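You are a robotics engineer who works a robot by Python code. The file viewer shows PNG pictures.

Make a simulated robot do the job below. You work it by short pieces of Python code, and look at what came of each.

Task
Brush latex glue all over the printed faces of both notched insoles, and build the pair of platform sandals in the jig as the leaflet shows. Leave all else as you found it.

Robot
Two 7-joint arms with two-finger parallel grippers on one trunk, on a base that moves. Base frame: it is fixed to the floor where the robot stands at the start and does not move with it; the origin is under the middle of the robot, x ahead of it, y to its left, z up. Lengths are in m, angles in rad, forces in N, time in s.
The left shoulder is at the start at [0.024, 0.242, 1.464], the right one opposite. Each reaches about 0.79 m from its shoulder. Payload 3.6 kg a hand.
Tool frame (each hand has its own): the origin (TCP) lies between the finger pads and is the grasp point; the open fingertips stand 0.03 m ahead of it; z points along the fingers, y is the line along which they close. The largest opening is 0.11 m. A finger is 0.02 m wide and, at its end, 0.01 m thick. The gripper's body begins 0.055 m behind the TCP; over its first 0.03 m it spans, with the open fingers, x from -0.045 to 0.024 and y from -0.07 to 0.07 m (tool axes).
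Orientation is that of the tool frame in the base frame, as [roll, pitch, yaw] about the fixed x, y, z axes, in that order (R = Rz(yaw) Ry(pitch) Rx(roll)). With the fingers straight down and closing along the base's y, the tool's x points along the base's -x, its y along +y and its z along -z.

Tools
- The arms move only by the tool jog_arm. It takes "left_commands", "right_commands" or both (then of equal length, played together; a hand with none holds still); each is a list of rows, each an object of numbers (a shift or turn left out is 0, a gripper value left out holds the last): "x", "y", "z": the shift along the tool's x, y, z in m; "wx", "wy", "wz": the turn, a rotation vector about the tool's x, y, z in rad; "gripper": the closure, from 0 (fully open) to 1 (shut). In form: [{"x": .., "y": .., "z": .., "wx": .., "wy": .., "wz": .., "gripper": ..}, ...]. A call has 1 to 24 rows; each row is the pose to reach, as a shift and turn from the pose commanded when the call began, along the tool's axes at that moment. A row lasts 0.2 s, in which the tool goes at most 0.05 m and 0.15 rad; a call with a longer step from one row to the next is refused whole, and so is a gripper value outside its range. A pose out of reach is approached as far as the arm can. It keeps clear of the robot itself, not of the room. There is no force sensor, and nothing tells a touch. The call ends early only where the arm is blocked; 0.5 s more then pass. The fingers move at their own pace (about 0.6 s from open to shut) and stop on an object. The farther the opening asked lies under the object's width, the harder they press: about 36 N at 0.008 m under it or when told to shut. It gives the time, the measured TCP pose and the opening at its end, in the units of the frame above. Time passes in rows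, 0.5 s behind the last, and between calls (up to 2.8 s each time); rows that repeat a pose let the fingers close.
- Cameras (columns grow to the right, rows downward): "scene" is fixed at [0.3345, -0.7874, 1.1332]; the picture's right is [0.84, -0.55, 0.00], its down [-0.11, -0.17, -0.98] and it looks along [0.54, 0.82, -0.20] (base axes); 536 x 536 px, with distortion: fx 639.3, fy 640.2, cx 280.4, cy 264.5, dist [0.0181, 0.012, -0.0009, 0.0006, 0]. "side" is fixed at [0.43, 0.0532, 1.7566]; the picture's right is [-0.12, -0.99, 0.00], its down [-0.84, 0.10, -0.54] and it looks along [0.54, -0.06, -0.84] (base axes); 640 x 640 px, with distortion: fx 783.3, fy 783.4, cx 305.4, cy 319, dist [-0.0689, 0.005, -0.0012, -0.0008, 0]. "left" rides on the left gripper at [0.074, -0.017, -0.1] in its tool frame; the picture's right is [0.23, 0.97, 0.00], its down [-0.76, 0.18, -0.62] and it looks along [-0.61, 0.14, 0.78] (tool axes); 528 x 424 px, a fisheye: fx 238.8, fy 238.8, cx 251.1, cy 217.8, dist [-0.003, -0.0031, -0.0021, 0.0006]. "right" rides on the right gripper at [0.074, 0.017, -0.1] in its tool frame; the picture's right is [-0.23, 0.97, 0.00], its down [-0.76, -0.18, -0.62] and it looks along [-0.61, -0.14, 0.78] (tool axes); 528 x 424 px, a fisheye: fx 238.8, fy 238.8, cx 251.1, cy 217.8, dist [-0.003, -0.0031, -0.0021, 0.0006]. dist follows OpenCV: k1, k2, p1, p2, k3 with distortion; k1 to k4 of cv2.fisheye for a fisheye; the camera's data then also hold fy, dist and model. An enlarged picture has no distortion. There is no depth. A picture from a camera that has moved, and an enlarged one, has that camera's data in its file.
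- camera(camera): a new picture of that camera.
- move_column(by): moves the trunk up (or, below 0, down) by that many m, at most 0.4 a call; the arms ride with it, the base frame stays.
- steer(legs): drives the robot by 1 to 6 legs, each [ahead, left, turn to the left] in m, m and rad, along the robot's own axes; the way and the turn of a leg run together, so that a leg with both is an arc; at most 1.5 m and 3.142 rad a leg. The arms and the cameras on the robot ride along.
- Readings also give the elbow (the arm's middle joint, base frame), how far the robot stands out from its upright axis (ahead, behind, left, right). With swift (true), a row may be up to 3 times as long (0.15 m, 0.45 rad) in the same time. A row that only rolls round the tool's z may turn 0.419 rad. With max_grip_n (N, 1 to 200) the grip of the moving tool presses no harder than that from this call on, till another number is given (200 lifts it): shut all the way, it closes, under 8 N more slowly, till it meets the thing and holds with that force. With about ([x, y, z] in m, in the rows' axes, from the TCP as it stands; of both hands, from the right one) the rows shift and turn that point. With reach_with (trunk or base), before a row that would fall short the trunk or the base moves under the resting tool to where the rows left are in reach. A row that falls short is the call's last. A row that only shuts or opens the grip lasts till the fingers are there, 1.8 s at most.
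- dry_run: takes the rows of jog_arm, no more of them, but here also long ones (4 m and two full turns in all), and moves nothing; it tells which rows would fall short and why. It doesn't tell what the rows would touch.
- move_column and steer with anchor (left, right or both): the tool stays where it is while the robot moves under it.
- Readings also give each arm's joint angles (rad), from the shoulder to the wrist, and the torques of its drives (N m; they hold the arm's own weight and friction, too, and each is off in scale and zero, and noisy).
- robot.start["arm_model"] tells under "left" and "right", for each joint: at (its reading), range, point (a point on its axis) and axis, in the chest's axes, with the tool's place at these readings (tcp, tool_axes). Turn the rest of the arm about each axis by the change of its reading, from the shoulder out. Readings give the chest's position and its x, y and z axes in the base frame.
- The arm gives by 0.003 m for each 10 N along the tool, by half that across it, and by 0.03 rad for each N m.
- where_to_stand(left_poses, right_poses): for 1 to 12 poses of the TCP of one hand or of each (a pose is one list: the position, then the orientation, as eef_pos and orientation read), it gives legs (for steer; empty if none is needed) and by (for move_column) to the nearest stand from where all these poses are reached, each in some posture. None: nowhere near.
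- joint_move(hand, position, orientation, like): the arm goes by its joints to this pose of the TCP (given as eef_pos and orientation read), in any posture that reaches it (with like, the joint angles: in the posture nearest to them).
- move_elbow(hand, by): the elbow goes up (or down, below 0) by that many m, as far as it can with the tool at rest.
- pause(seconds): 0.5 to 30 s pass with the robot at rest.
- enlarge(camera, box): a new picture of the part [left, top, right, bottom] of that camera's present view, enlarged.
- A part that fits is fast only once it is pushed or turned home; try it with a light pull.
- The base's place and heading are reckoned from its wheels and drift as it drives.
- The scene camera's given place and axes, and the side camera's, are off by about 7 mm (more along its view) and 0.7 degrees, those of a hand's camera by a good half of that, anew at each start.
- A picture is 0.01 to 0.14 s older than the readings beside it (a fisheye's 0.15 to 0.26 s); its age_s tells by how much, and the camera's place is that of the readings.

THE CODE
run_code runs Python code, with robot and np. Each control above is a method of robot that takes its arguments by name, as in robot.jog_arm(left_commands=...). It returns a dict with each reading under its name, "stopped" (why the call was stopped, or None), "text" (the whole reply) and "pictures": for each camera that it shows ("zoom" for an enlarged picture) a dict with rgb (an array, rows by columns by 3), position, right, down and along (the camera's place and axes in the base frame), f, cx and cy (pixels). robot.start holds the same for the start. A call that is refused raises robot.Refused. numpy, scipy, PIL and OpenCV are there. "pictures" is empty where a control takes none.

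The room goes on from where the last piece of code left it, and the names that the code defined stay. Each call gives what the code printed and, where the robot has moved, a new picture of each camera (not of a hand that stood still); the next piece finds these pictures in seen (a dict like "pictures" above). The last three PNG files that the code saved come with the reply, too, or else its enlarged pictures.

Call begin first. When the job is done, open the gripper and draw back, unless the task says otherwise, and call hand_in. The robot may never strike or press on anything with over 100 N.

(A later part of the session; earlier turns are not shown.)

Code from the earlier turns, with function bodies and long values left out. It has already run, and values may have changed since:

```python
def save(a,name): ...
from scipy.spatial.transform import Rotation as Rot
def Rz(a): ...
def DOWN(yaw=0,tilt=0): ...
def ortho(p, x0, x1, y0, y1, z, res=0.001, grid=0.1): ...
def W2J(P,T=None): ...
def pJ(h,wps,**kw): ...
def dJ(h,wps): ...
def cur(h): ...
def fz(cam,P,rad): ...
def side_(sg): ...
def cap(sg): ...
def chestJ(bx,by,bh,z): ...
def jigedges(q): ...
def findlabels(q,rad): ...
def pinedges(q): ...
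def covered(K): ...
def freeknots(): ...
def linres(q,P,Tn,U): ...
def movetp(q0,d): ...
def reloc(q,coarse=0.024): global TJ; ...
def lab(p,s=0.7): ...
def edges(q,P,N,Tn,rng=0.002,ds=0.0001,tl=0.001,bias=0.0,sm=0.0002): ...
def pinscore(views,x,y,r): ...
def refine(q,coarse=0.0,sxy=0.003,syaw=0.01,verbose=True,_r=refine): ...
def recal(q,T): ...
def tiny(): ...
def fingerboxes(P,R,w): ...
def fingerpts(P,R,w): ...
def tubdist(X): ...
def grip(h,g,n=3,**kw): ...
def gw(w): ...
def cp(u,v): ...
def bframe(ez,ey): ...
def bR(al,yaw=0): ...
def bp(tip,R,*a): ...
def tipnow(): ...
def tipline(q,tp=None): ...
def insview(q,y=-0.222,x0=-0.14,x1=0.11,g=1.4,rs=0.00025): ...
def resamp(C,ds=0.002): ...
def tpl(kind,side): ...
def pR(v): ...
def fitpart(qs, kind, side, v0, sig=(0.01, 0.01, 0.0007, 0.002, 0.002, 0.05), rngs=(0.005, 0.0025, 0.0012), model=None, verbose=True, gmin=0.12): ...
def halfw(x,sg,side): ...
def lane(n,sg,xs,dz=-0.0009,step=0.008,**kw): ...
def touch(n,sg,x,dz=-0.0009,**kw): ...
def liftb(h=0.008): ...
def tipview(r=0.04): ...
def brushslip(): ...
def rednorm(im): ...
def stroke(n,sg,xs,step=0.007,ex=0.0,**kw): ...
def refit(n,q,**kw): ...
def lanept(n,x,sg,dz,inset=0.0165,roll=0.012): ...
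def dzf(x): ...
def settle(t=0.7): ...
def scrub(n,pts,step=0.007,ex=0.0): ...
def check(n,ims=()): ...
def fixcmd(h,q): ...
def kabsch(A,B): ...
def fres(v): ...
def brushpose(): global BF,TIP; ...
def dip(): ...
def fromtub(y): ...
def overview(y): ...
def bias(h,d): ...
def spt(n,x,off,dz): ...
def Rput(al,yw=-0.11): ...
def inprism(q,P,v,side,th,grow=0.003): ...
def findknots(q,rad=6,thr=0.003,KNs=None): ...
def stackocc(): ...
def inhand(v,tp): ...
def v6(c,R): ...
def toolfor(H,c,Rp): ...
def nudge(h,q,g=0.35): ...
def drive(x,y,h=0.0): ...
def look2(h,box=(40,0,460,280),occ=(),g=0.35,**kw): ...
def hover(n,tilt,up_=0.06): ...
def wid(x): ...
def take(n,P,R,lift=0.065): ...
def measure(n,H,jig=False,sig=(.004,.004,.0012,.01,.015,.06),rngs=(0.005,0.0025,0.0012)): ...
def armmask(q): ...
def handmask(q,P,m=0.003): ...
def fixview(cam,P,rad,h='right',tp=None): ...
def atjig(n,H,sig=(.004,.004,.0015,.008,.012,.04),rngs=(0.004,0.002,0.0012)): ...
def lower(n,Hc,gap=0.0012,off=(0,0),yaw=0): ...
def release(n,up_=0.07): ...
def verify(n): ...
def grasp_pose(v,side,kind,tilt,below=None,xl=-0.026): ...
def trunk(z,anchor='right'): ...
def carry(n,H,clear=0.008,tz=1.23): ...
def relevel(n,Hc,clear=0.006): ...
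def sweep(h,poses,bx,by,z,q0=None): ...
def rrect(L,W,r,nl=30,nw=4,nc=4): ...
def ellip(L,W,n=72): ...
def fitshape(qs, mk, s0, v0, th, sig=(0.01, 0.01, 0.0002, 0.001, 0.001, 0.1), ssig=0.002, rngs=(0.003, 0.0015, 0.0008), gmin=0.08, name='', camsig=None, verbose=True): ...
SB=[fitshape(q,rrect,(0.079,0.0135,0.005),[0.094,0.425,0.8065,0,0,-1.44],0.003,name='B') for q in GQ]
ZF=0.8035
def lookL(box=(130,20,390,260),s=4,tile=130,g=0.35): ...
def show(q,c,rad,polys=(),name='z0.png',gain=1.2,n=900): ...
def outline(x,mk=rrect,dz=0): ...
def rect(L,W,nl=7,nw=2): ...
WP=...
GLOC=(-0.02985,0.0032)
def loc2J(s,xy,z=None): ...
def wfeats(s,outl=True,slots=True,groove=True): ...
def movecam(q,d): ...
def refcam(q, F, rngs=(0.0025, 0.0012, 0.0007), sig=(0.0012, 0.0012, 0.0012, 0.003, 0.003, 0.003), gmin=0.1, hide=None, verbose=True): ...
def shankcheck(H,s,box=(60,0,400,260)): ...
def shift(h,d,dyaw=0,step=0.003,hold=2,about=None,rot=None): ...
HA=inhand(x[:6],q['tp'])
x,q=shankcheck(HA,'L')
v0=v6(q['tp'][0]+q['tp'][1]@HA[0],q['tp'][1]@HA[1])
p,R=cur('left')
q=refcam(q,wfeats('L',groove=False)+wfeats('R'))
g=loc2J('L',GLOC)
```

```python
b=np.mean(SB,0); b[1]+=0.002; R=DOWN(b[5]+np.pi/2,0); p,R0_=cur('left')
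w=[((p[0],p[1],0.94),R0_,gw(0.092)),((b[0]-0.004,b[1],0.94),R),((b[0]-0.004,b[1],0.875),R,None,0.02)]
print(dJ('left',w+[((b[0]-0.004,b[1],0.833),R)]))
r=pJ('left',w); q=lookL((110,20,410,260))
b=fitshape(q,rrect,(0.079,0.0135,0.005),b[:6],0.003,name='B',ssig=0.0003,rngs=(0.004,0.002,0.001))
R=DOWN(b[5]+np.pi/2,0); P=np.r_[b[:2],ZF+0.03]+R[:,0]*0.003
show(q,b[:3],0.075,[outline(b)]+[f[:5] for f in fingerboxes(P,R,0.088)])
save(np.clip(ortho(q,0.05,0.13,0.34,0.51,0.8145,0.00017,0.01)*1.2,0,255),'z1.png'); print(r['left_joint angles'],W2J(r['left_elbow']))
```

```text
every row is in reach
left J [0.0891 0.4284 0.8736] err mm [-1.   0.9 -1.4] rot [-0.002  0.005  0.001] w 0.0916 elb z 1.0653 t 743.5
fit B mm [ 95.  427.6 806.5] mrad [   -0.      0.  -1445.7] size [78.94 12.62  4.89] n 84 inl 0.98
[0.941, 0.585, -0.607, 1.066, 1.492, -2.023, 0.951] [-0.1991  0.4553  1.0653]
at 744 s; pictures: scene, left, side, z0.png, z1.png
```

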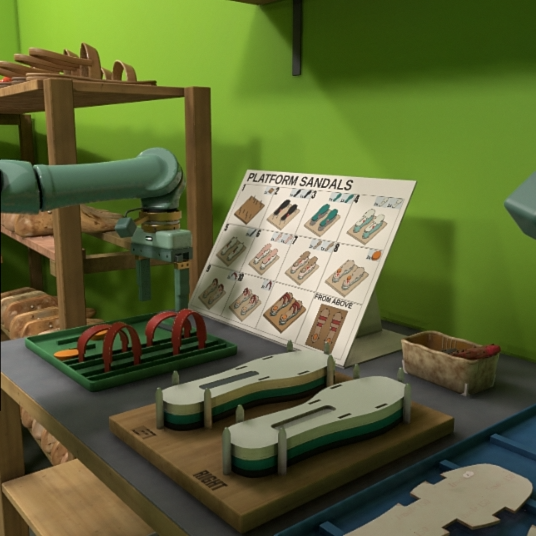

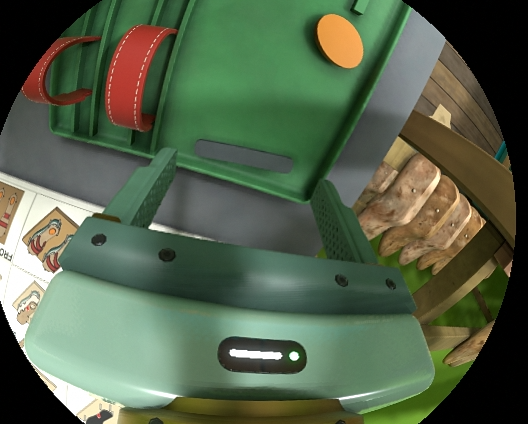

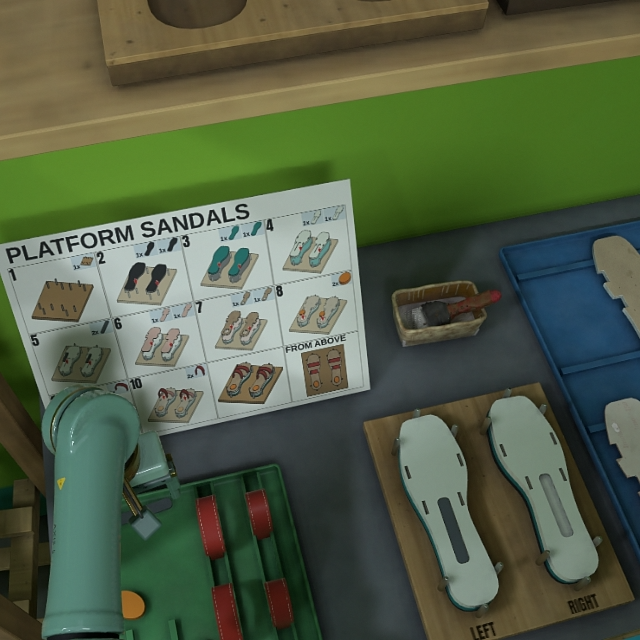

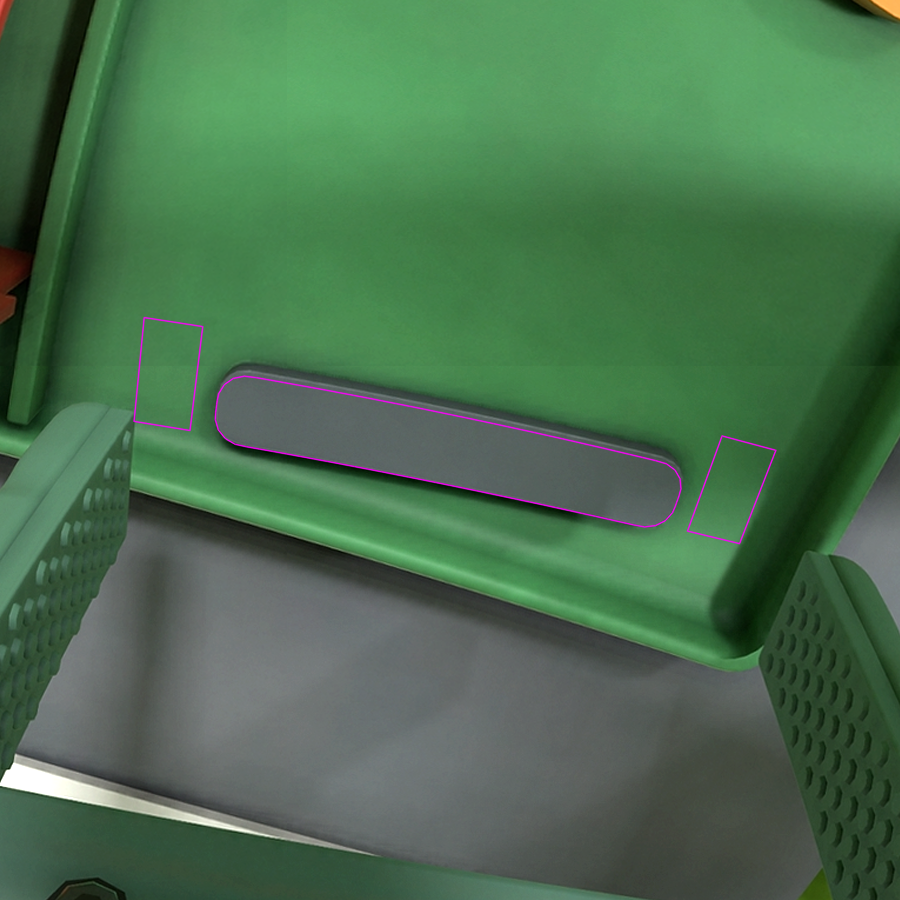

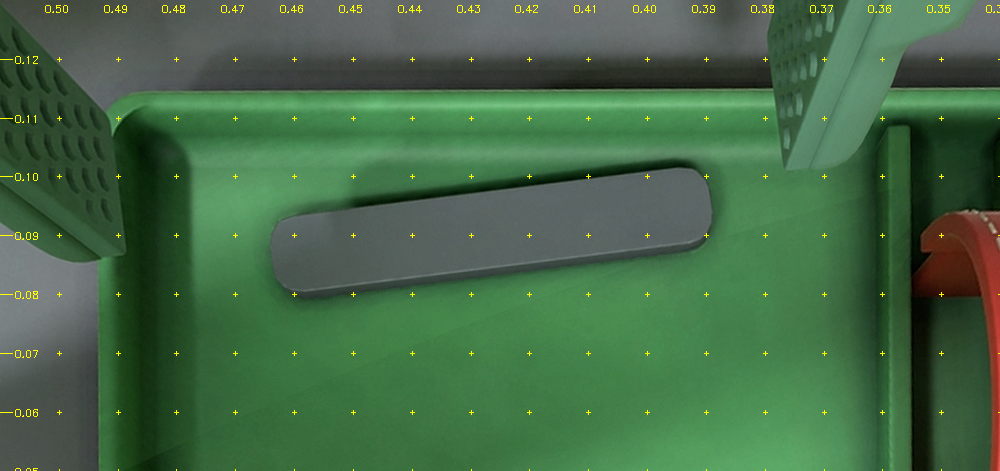

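```python
P=np.r_[b[:2],ZF+0.03]+R[:,0]*0.005
r=pJ('left',[(P+[0,0,0.02],R,gw(0.087),0.012),(P+[0,0,0.0025],R,None,0.005)],hold=2)
q=lookL((110,20,410,260),g=0); print(q['tp'][0],P); b2=fitshape(q,rrect,(0.079,0.0135,0.005),b[:6],0.003,name='B',ssig=0.00005,sig=(.002,.002,.002,.001,.001,.1),rngs=(0.002,0.001))
show(q,b[:3],0.065,[outline(b2)])
```

```text
left J [0.0896 0.4287 0.8384] err mm [-0.4  1.7  2.4] rot [-0.     0.005  0.   ] w 0.0874 elb z 1.0543 t 745.8
[0.0895 0.4286 0.8373] [0.09   0.427  0.8335]
fit B mm [ 99.9 432.7 797.8] mrad [   -0.      0.2 -1445.7] size [79.   13.41  4.99] n 76 inl 0.92
at 746 s; pictures: scene, left, side, z0.png
```

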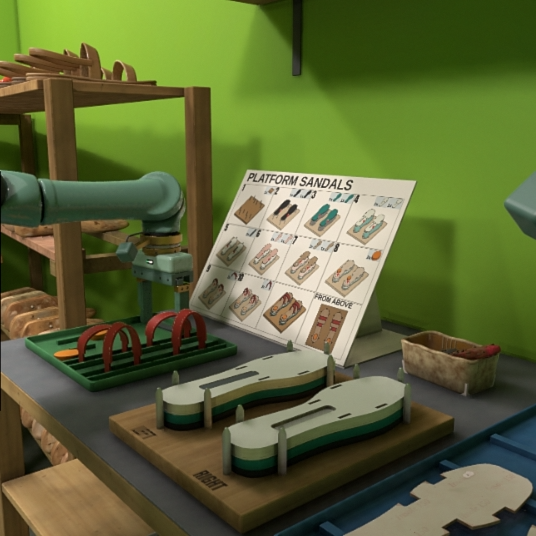

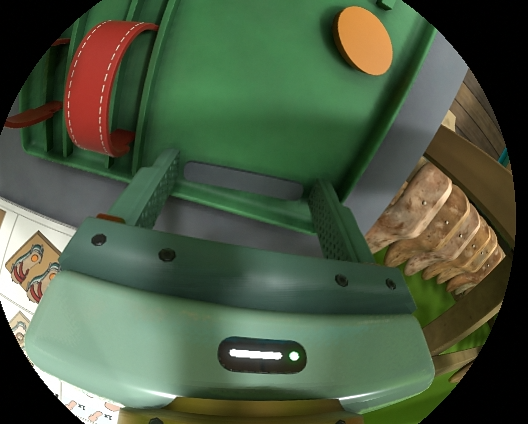

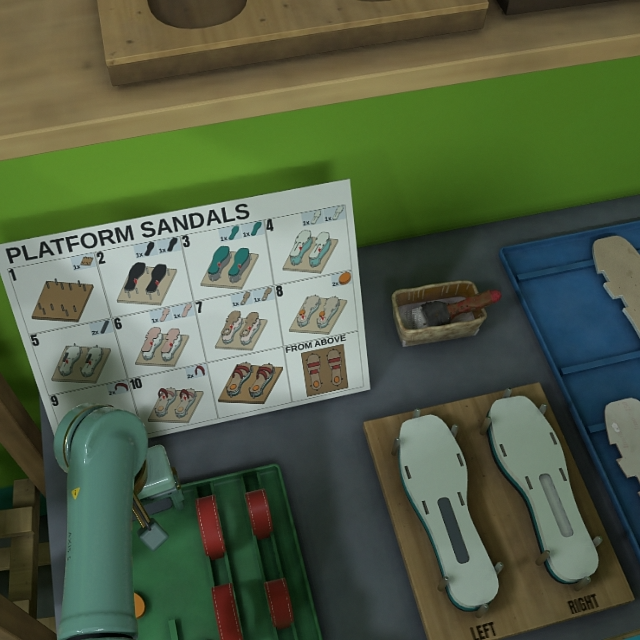

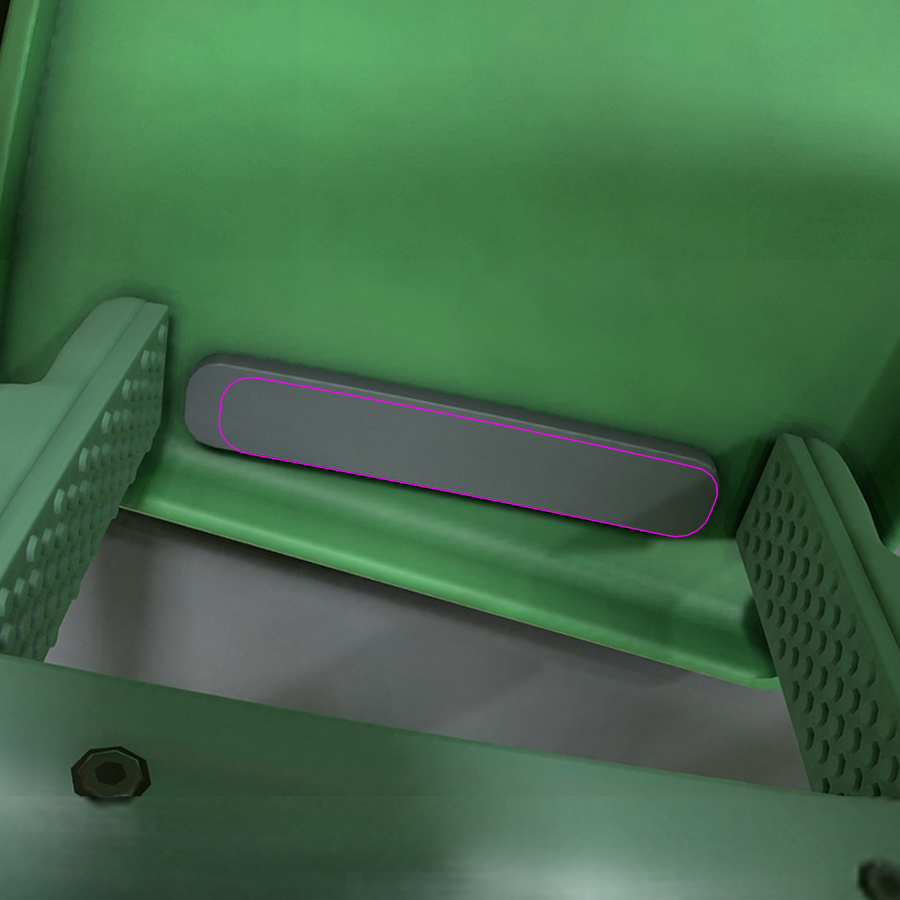

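```python
q.pop('tp_',None); qq=dict(q); tp=qq.pop('tp')
b2=fitshape(qq,rrect,(0.079,0.0135,0.005),b[:6],0.003,name='B',ssig=0.00005,sig=(.002,.002,.001,.001,.001,.1),rngs=(0.0015,0.001))
dz=(b2[2]-0.003+0.03+0.0004)-tp[0][2]; dy=(b2[:3]-tp[0])@R[:,1]; print('dz',dz,'dy',dy)
r=shift('left',R[:,1]*dy*0.7+[0,0,max(dz,-0.0045)],step=0.0015)
q=lookL((110,20,410,260),g=0); qq=dict(q); tp=qq.pop('tp')
b2=fitshape(qq,rrect,(0.079,0.0135,0.005),b[:6],0.003,name='B',ssig=0.00005,sig=(.002,.002,.001,.001,.001,.1),rngs=(0.0015,0.001))
print(inhand(b2[:6],tp)[0]); show(q,b[:3],0.065,[outline(b2)])
```

```text
fit B mm [ 94.4 428.3 807.2] mrad [   -0.1    -0.  -1449.3] size [79.   13.53  5.  ] n 84 inl 0.56
dz -0.0026938286137495604 dy -0.0009097663151112296
left J [0.0904 0.4268 0.8334] err mm [0.3 0.4 0.1] rot [0.    0.003 0.002] w 0.0874 elb z 1.0539 t 747.3
fit B mm [ 95.3 426.7 806.6] mrad [   -0.1    -0.2 -1448.2] size [78.97 13.64  5.  ] n 84 inl 0.63
[-0.0047 -0.0005  0.0272]
at 748 s; pictures: scene, side, z0.png
```

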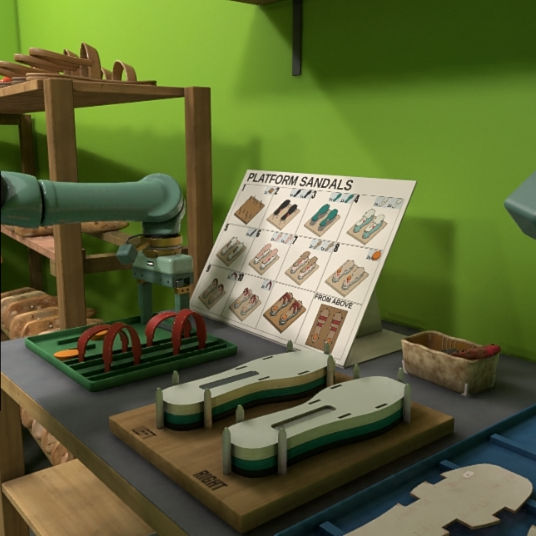

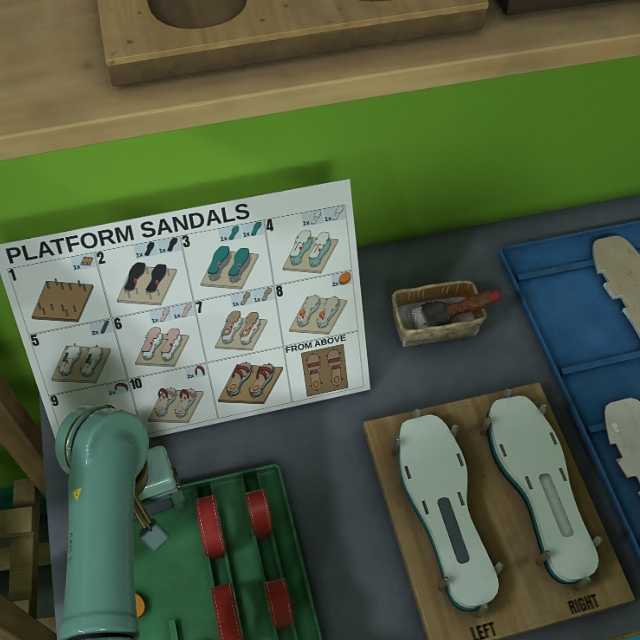

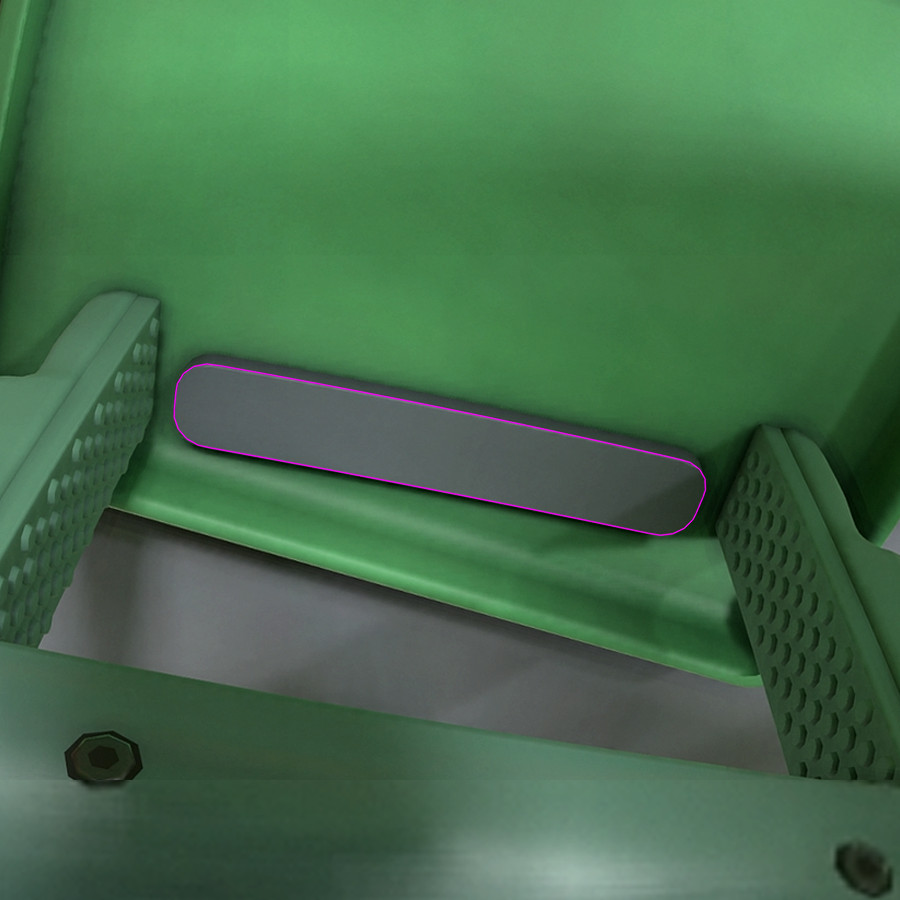

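```python
H0=inhand(b2[:6],tp); r=grip('left',1.0,6,max_grip_n=20); p,R=cur('left')
r=pJ('left',[(p+[0,0,0.004],R,None,0.002),(p+[0,0,0.035],R,None,0.015)])
q=lookL((110,20,410,260),g=0); qq=dict(q); tp=qq.pop('tp'); v0=v6(tp[0]+tp[1]@(H0[0]*[1,0,1]),tp[1]@H0[1])
x=fitshape(qq,rrect,(0.079,0.0135,0.005),v0,0.003,name='B in hand',ssig=0.00005,sig=(.002,.002,.001,.03,.03,.05),rngs=(0.0015,0.001))
HB=inhand(x[:6],tp); print(HB,q['w']); show(q,x[:3],0.065,[outline(x)]); show(fz('scene',x[:3],0.06),x[:3],0.06,[outline(x)],'z1.png',n=600)
```

```text
grip left 0.0793 None err [0.5 0.1 0.3]
left J [0.0916 0.4268 0.8687] err mm [1.5 0.5 0.4] rot [-0.     0.005  0.   ] w 0.0793 elb z 1.0639 t 751.5
fit B in hand mm [ 94.2 428.3 842. ] mrad [  -13.9   -72.3 -1459. ] size [78.99 13.56  5.  ] n 84 inl 0.88
(array([-0.0039,  0.0006,  0.0268]), array([[ 0.015 , -0.9972,  0.0735],
       [-0.9996, -0.0133,  0.0238],
       [-0.0228, -0.0738, -0.997 ]])) 0.0793
at 752 s; pictures: scene, left, side, z0.png, z1.png
```

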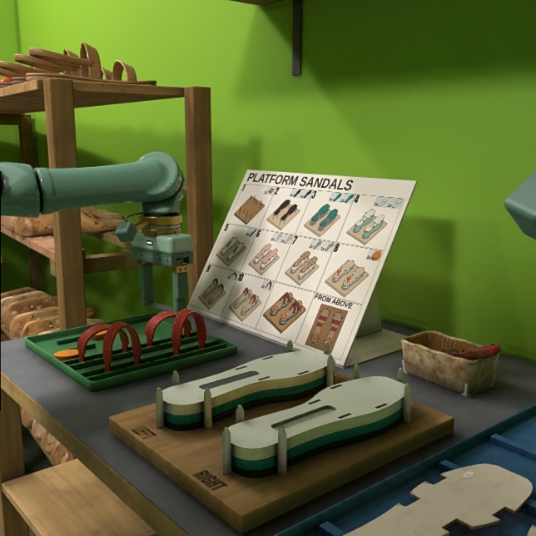

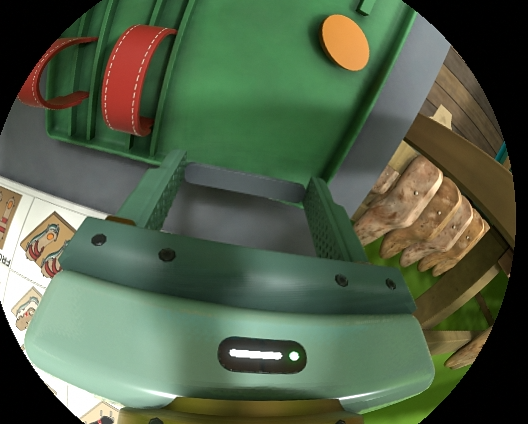

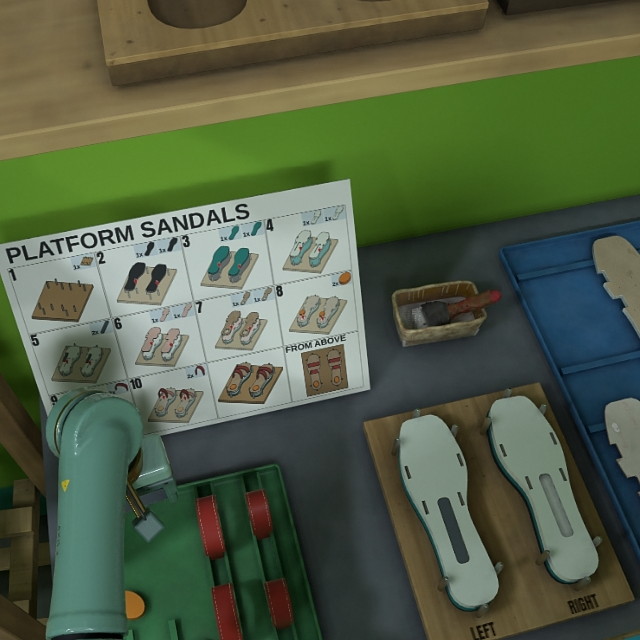

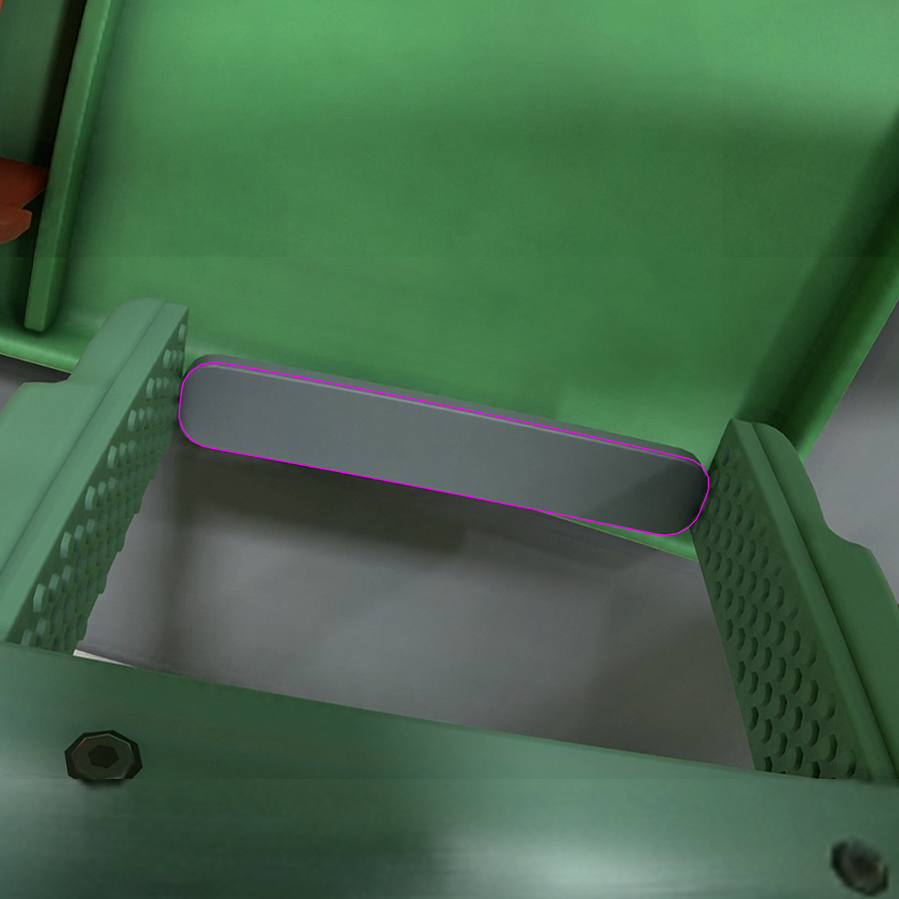

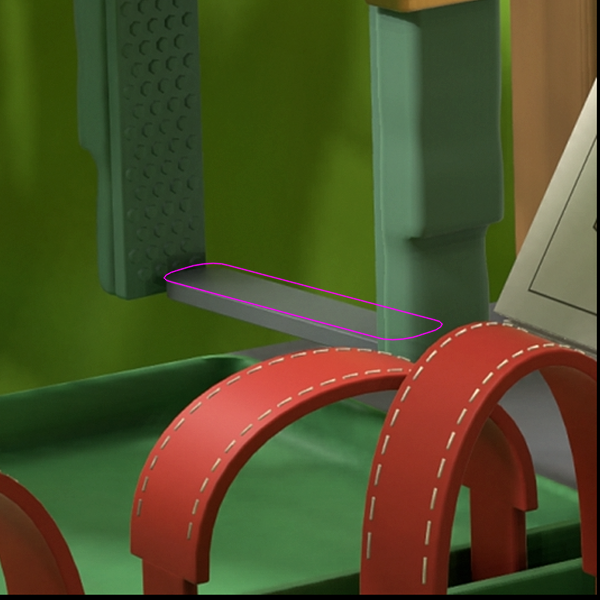

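```python
x=fitshape(qq,rrect,(0.079,0.0135,0.005),v0,0.003,name='B in hand',ssig=0.00005,sig=(.002,.001,.0005,.005,.005,.05),rngs=(0.001,0.0006))
x[5]+=np.pi; HB=inhand(x[:6],tp); print(HB)
g=loc2J('R',GLOC); p,R=cur('left'); P1,R1=toolfor(HB,g+[0,0,0.003+0.007],Rz(WP['R'][5]))
w=[((p[0],p[1],0.94),R,None,0.02),((0.02,0.2,0.94),DOWN(-0.6,0),None,0.03),((P1[0],P1[1],0.935),R1,None,0.03),(P1,R1,None,0.015)]
t=dJ('left',w); print(t)
if 'every' in t: r=pJ('left',w,hold=2); print(r['left_joint angles'])
```

```text
fit B in hand mm [ 94.1 427.8 842.5] mrad [    0.5    -6.3 -1447.5] size [78.99 13.64  5.  ] n 84 inl 0.88
(array([-0.0038,  0.0002,  0.0263]), array([[-0.0026,  0.9999,  0.0099],
       [ 1.    ,  0.0026,  0.0013],
       [ 0.0013,  0.0099, -0.9999]]))
every row is in reach
left J [-0.0314 -0.0609  0.8866] err mm [-0.9  0.7 -0.1] rot [ 0.004 -0.001  0.001] w 0.0793 elb z 1.0567 t 757.9
[1.012, -0.258, -1.124, 1.091, 1.438, -2.149, 0.298]
at 758 s; pictures: scene, left, side
```

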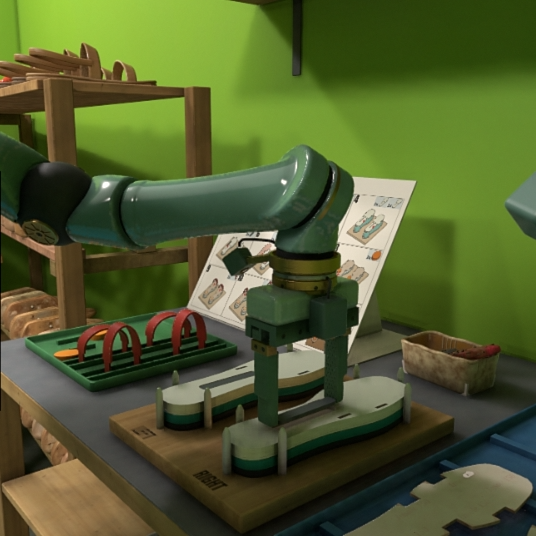

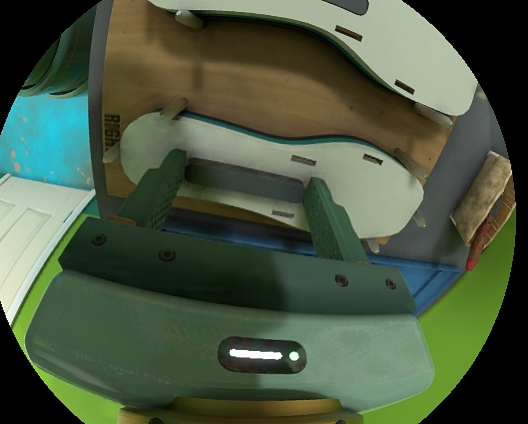

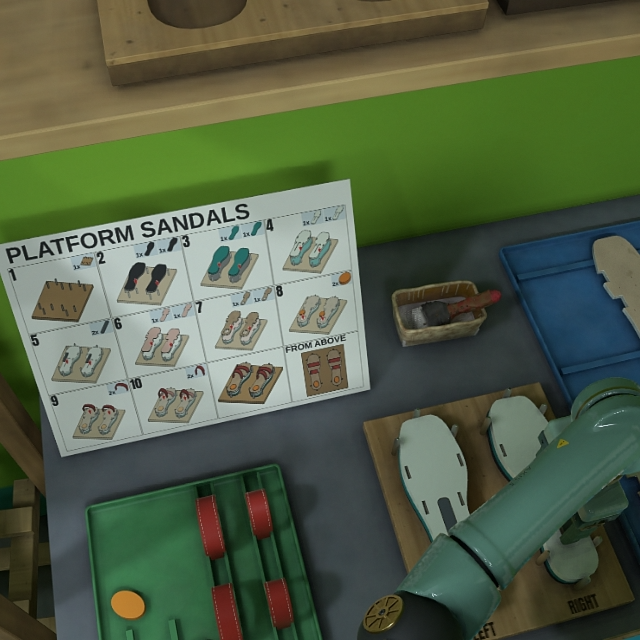

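```python
def shankcheck(H,s,box=(90,0,480,260),fit=True):
    q=lookL(box,s=3,tile=130,g=0); v0=v6(q['tp'][0]+q['tp'][1]@H[0],q['tp'][1]@H[1]); x0=np.r_[v0,0.079,0.0135,0.005]
    q=refcam(q,wfeats('L',groove=False)+wfeats('R',groove=False),hide=[np.vstack([outline(x0),outline(x0,dz=-0.003)])])
    v0=v6(q['tp'][0]+q['tp'][1]@H[0],q['tp'][1]@H[1]); x=np.r_[v0,0.079,0.0135,0.005]
    zc=fixview('scene',v0[:3],0.06,h='left',tp=q['tp']); qq=dict(q); qq.pop('tp')
    if fit: x=fitshape([qq,zc],rrect,(0.079,0.0135,0.005),v0,0.003,name='shank',ssig=0.00005,sig=(.001,.001,.001,.01,.01,.01),rngs=(0.0012,0.0008))
    g=loc2J(s,GLOC); print(' off groove mm',np.round((x[:2]-g[:2])*1000,1),'yaw',round(x[5]-WP[s][5],4),'bottom above top',round((x[2]-0.003-0.8504)*1000,1),'tips',round((q['tp'][0][2]-0.03-0.8504)*1000,1))
    go=outline(np.r_[g,0,0,WP[s][5],0.081,0.0154,0.006])
    show(q,x[:3],0.06,[outline(x),go],gain=1.5); show(zc,x[:3],0.05,[outline(x),go],'z1.png',gain=1.3,n=700)
    return x,q
x,q=shankcheck(HB,'R')
```

```text
refcam [ 1.3  0.5  1.2 -3.1  1.8  1.4] n 294 inl 0.8 sd [0.08 0.05 0.06 0.55 0.7  0.36]
fit shank mm [-30.  -63.9 861.6] mrad [-15.   -4.9   2.2] size [78.99 13.55  5.02] n 127 inl 0.85
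 off groove mm [0.4 1.3] yaw 0.0053 bottom above top 8.2 tips 7.4
at 759 s; pictures: scene, side, z0.png, z1.png
```

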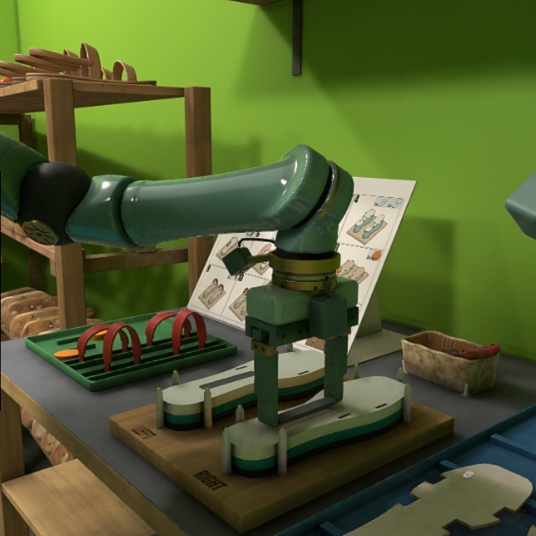

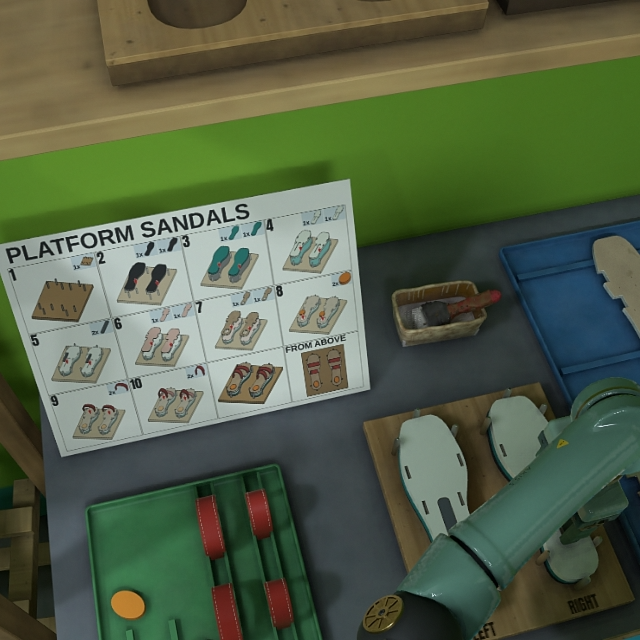

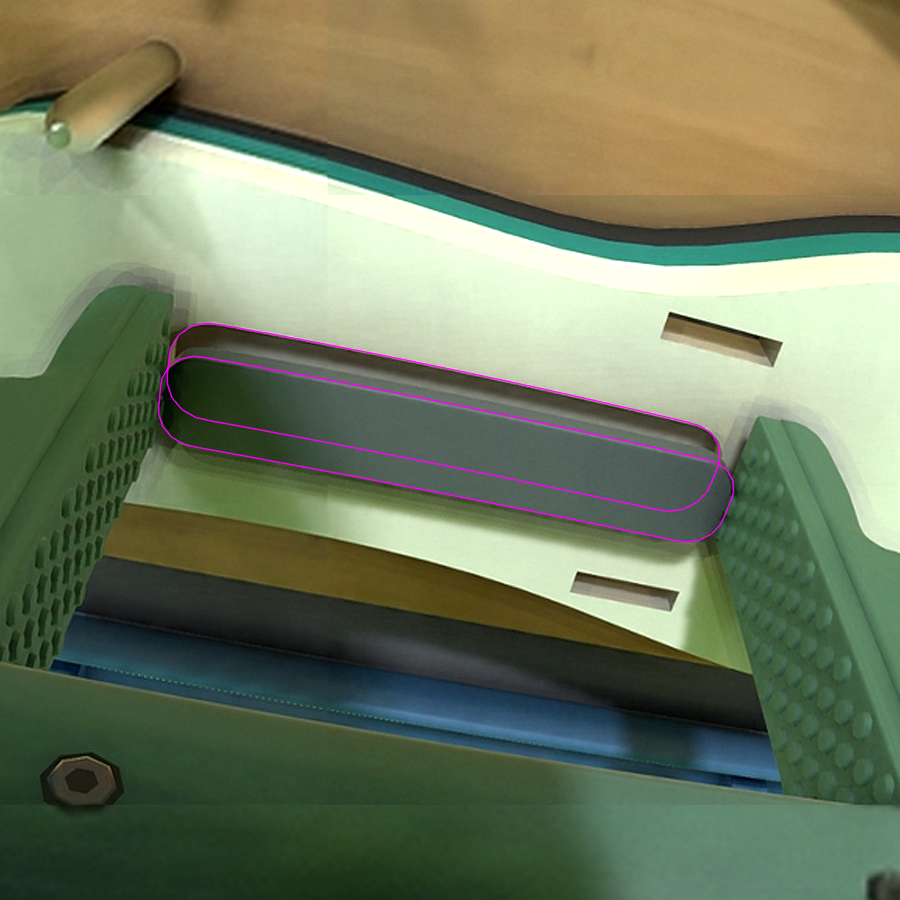

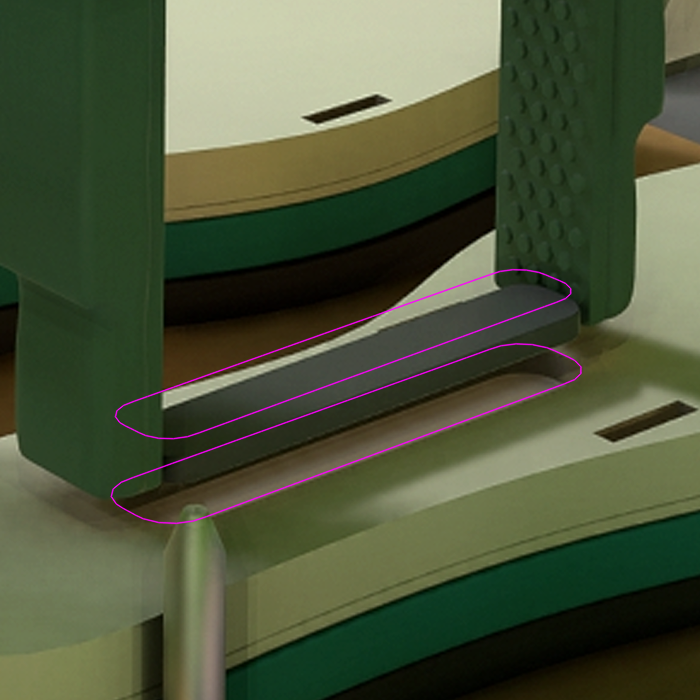

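```python
qq=dict(q); qq.pop('tp'); zc=fixview('scene',x[:3],0.06,h='left',tp=q['tp'])
d=x[:3]-q['position']; d/=-d[2]; v1=np.r_[x[:3]+d*0.002,0,0,x[5]]
x=fitshape([qq,zc],rrect,(0.0798,0.0137,0.005),v1,0.003,name='shank',ssig=0.0005,sig=(.002,.002,.002,.03,.02,.01),rngs=(0.0012,0.0008))
g=loc2J('R',GLOC); go=outline(np.r_[g,0,0,WP['R'][5],0.081,0.0154,0.006]); print((x[:3]-g)*1000, inhand(x[:6],q['tp'])[0])
show(q,x[:3],0.06,[outline(x),outline(x,dz=-0.003)],gain=1.5); show(zc,x[:3],0.05,[outline(x),outline(x,dz=-0.003)],'z1.png',gain=1.8,n=900)
```

```text
fit shank mm [-29.7 -64.8 859. ] mrad [-8.2 -4.6  1.4] size [79.5  15.    5.14] n 142 inl 0.88
[0.6358 0.3268 8.6435] [-0.0047  0.0001  0.0287]
at 759 s; pictures: z0.png, z1.png
```

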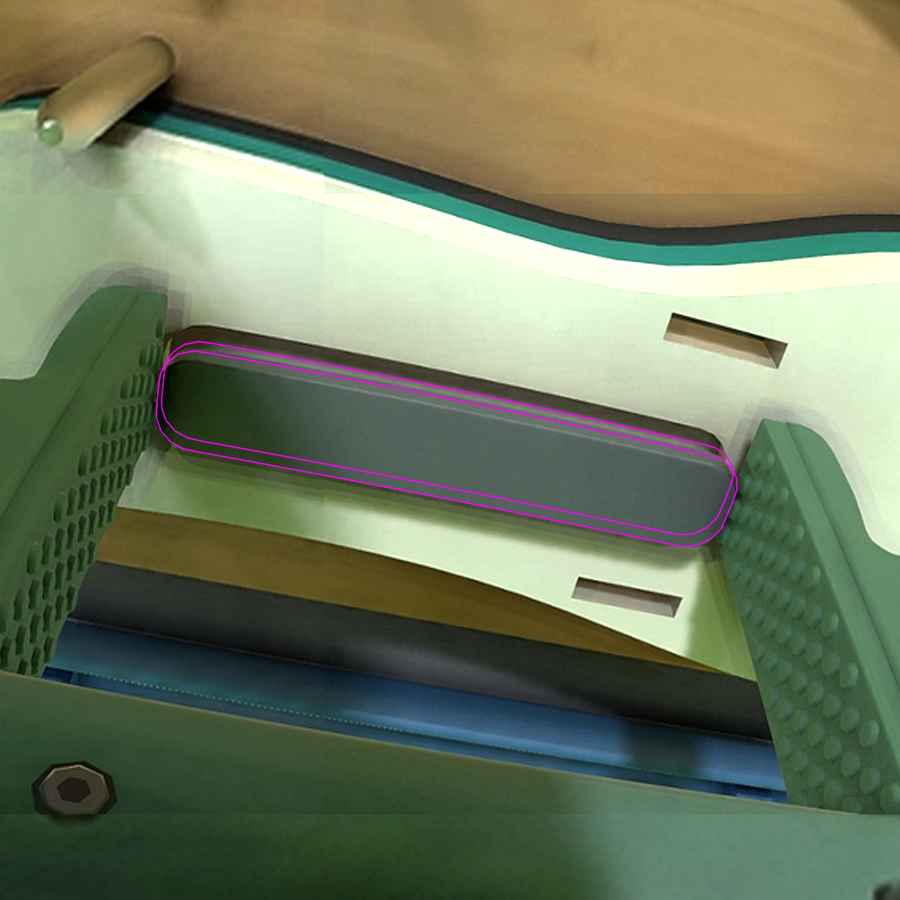

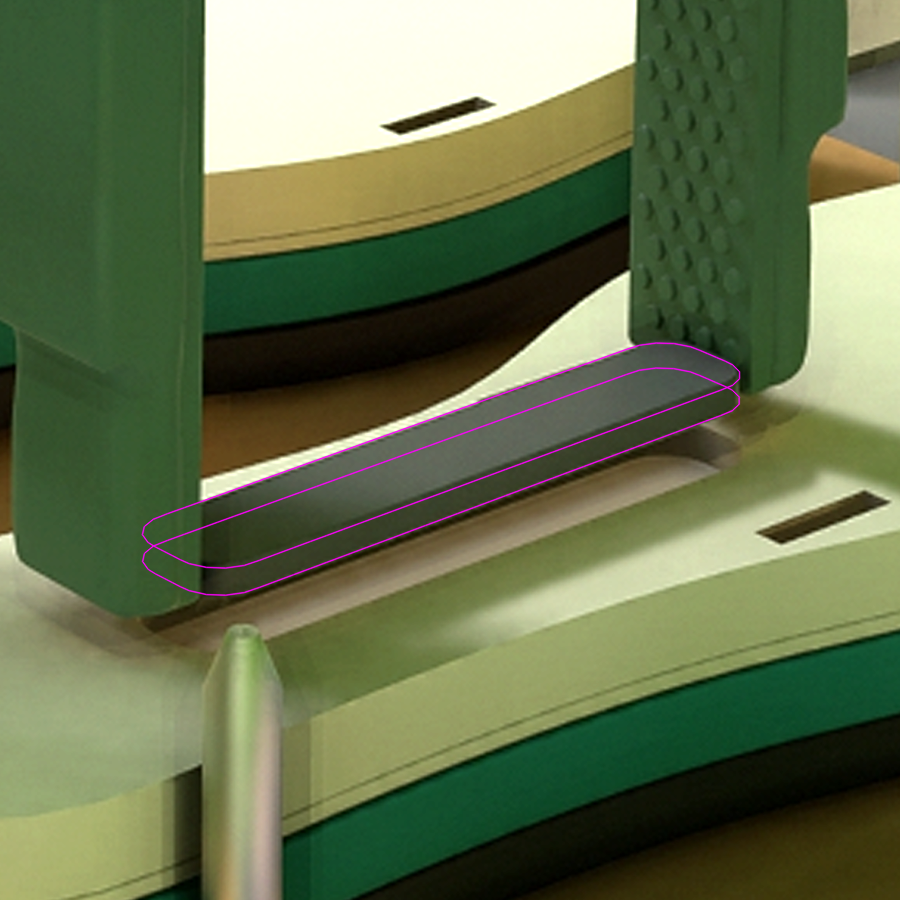

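```python
v1=np.r_[x[0],x[1]-0.0004,x[2]+0.0004,0,0,x[5]]
x=fitshape([qq,zc],rrect,(0.0795,0.0137,0.005),v1,0.0038,name='shank',ssig=0.00003,sig=(.002,.002,.002,.01,.01,.01),rngs=(0.0007,0.0005))
HB=inhand(x[:6],q['tp']); print((x[:3]-g)*1000,HB[0])
shift('left',[g[0]-x[0],g[1]-x[1],-(x[2]-0.0038-0.8504-0.0015)],WP['R'][5]-x[5],about=x[:3])
x,q=shankcheck(HB,'R',fit=False)
```

```text
fit shank mm [-29.5 -65.3 859.5] mrad [10.2 -2.2  1.3] size [79.5  13.68  5.  ] n 142 inl 0.94
[ 0.816  -0.1541  9.1327] [-0.0052  0.0003  0.0282]
left J [-0.032  -0.0619  0.8828] err mm [-0.6 -0.4 -0.1] rot [ 0.001 -0.002 -0.002] w 0.0793 elb z 1.0533 t 759.4
refcam [ 1.   1.2  1.3 -1.6  1.3  1.7] n 282 inl 0.79 sd [0.07 0.05 0.06 0.55 0.63 0.34]
 off groove mm [-0.7 -0. ] yaw -0.0047 bottom above top 2.5 tips 3.8
at 760 s; pictures: scene, left, side, z0.png, z1.png
```

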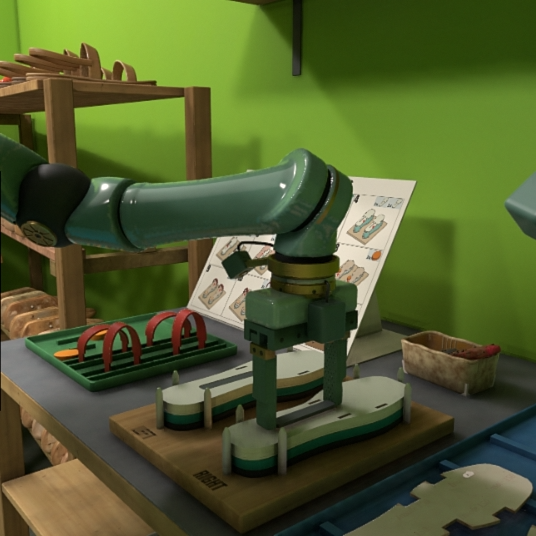

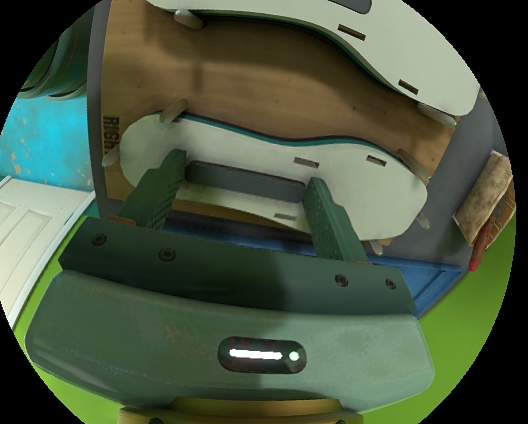

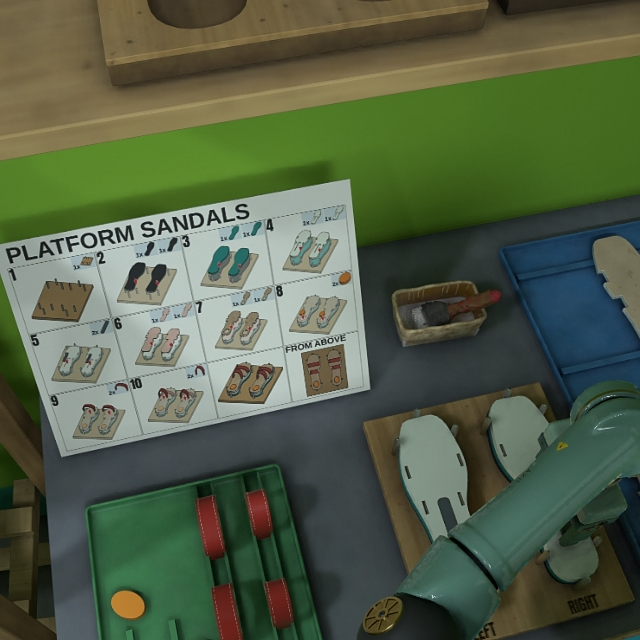

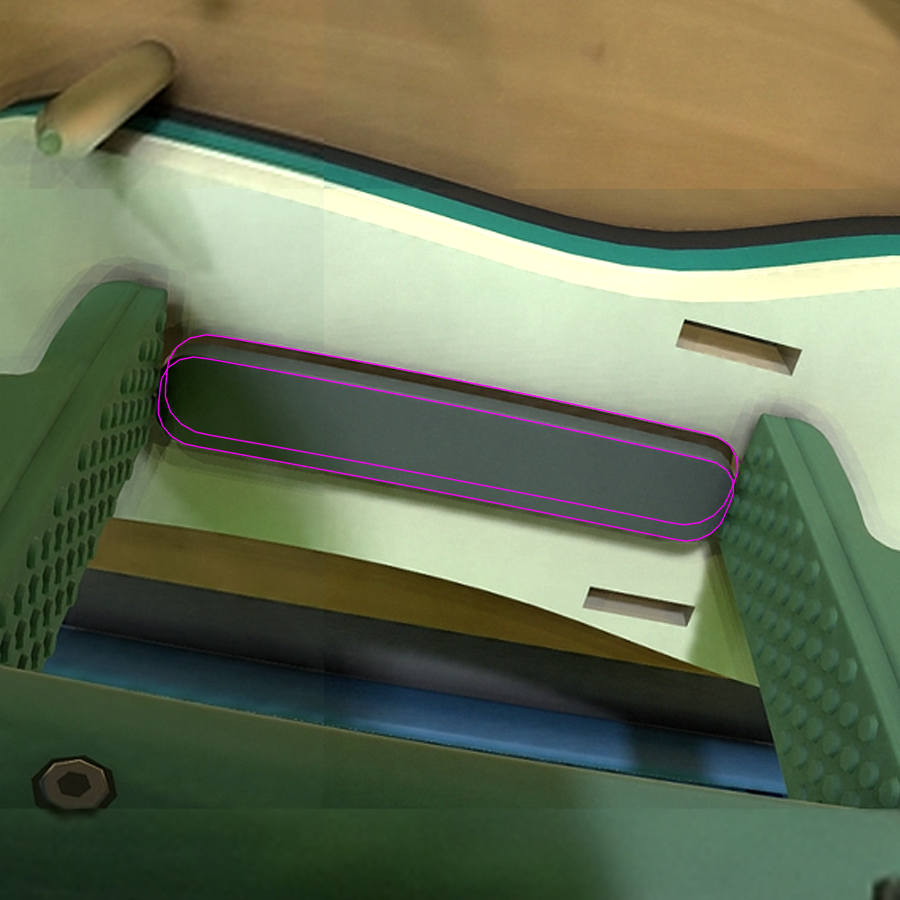

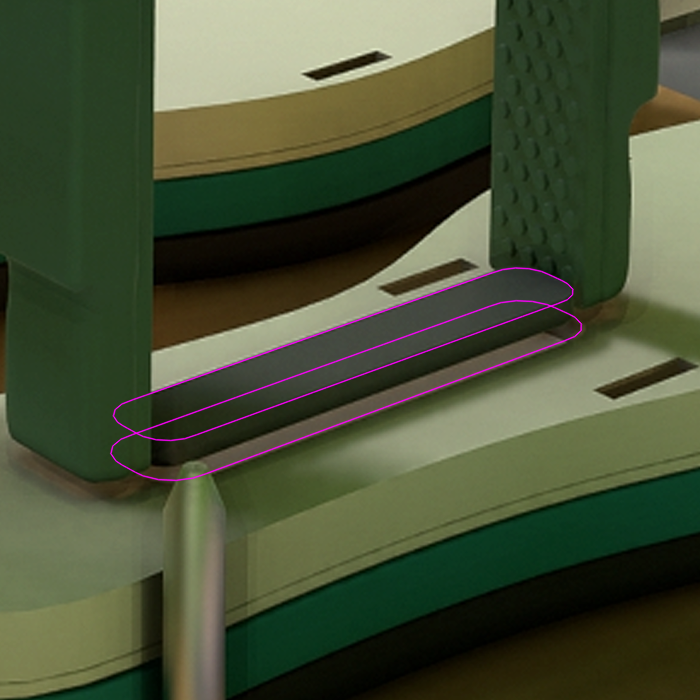

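```python
shift('left',[0.0006,0,-0.0006],0.002,about=x[:3],hold=1); shift('left',[0,0,-0.0022],0,step=0.0015)
x,q=shankcheck(HB,'R',fit=False)
```

```text
left J [-0.0307 -0.0596  0.8833] err mm [0.1 1.8 1. ] rot [ 0.002 -0.003 -0.005] w 0.0793 elb z 1.052 t 760.5
left J [-0.031  -0.0627  0.8813] err mm [-0.2 -1.3  1.2] rot [-0.001  0.001 -0.001] w 0.0793 elb z 1.0535 t 761.4
refcam [ 1.1  1.2  1.1 -2.5  1.9  2.1] n 279 inl 0.75 sd [0.07 0.05 0.06 0.57 0.65 0.38]
 off groove mm [ 0.3 -0.4] yaw -0.0015 bottom above top 0.6 tips 1.9
at 762 s; pictures: scene, side, z0.png, z1.png
```

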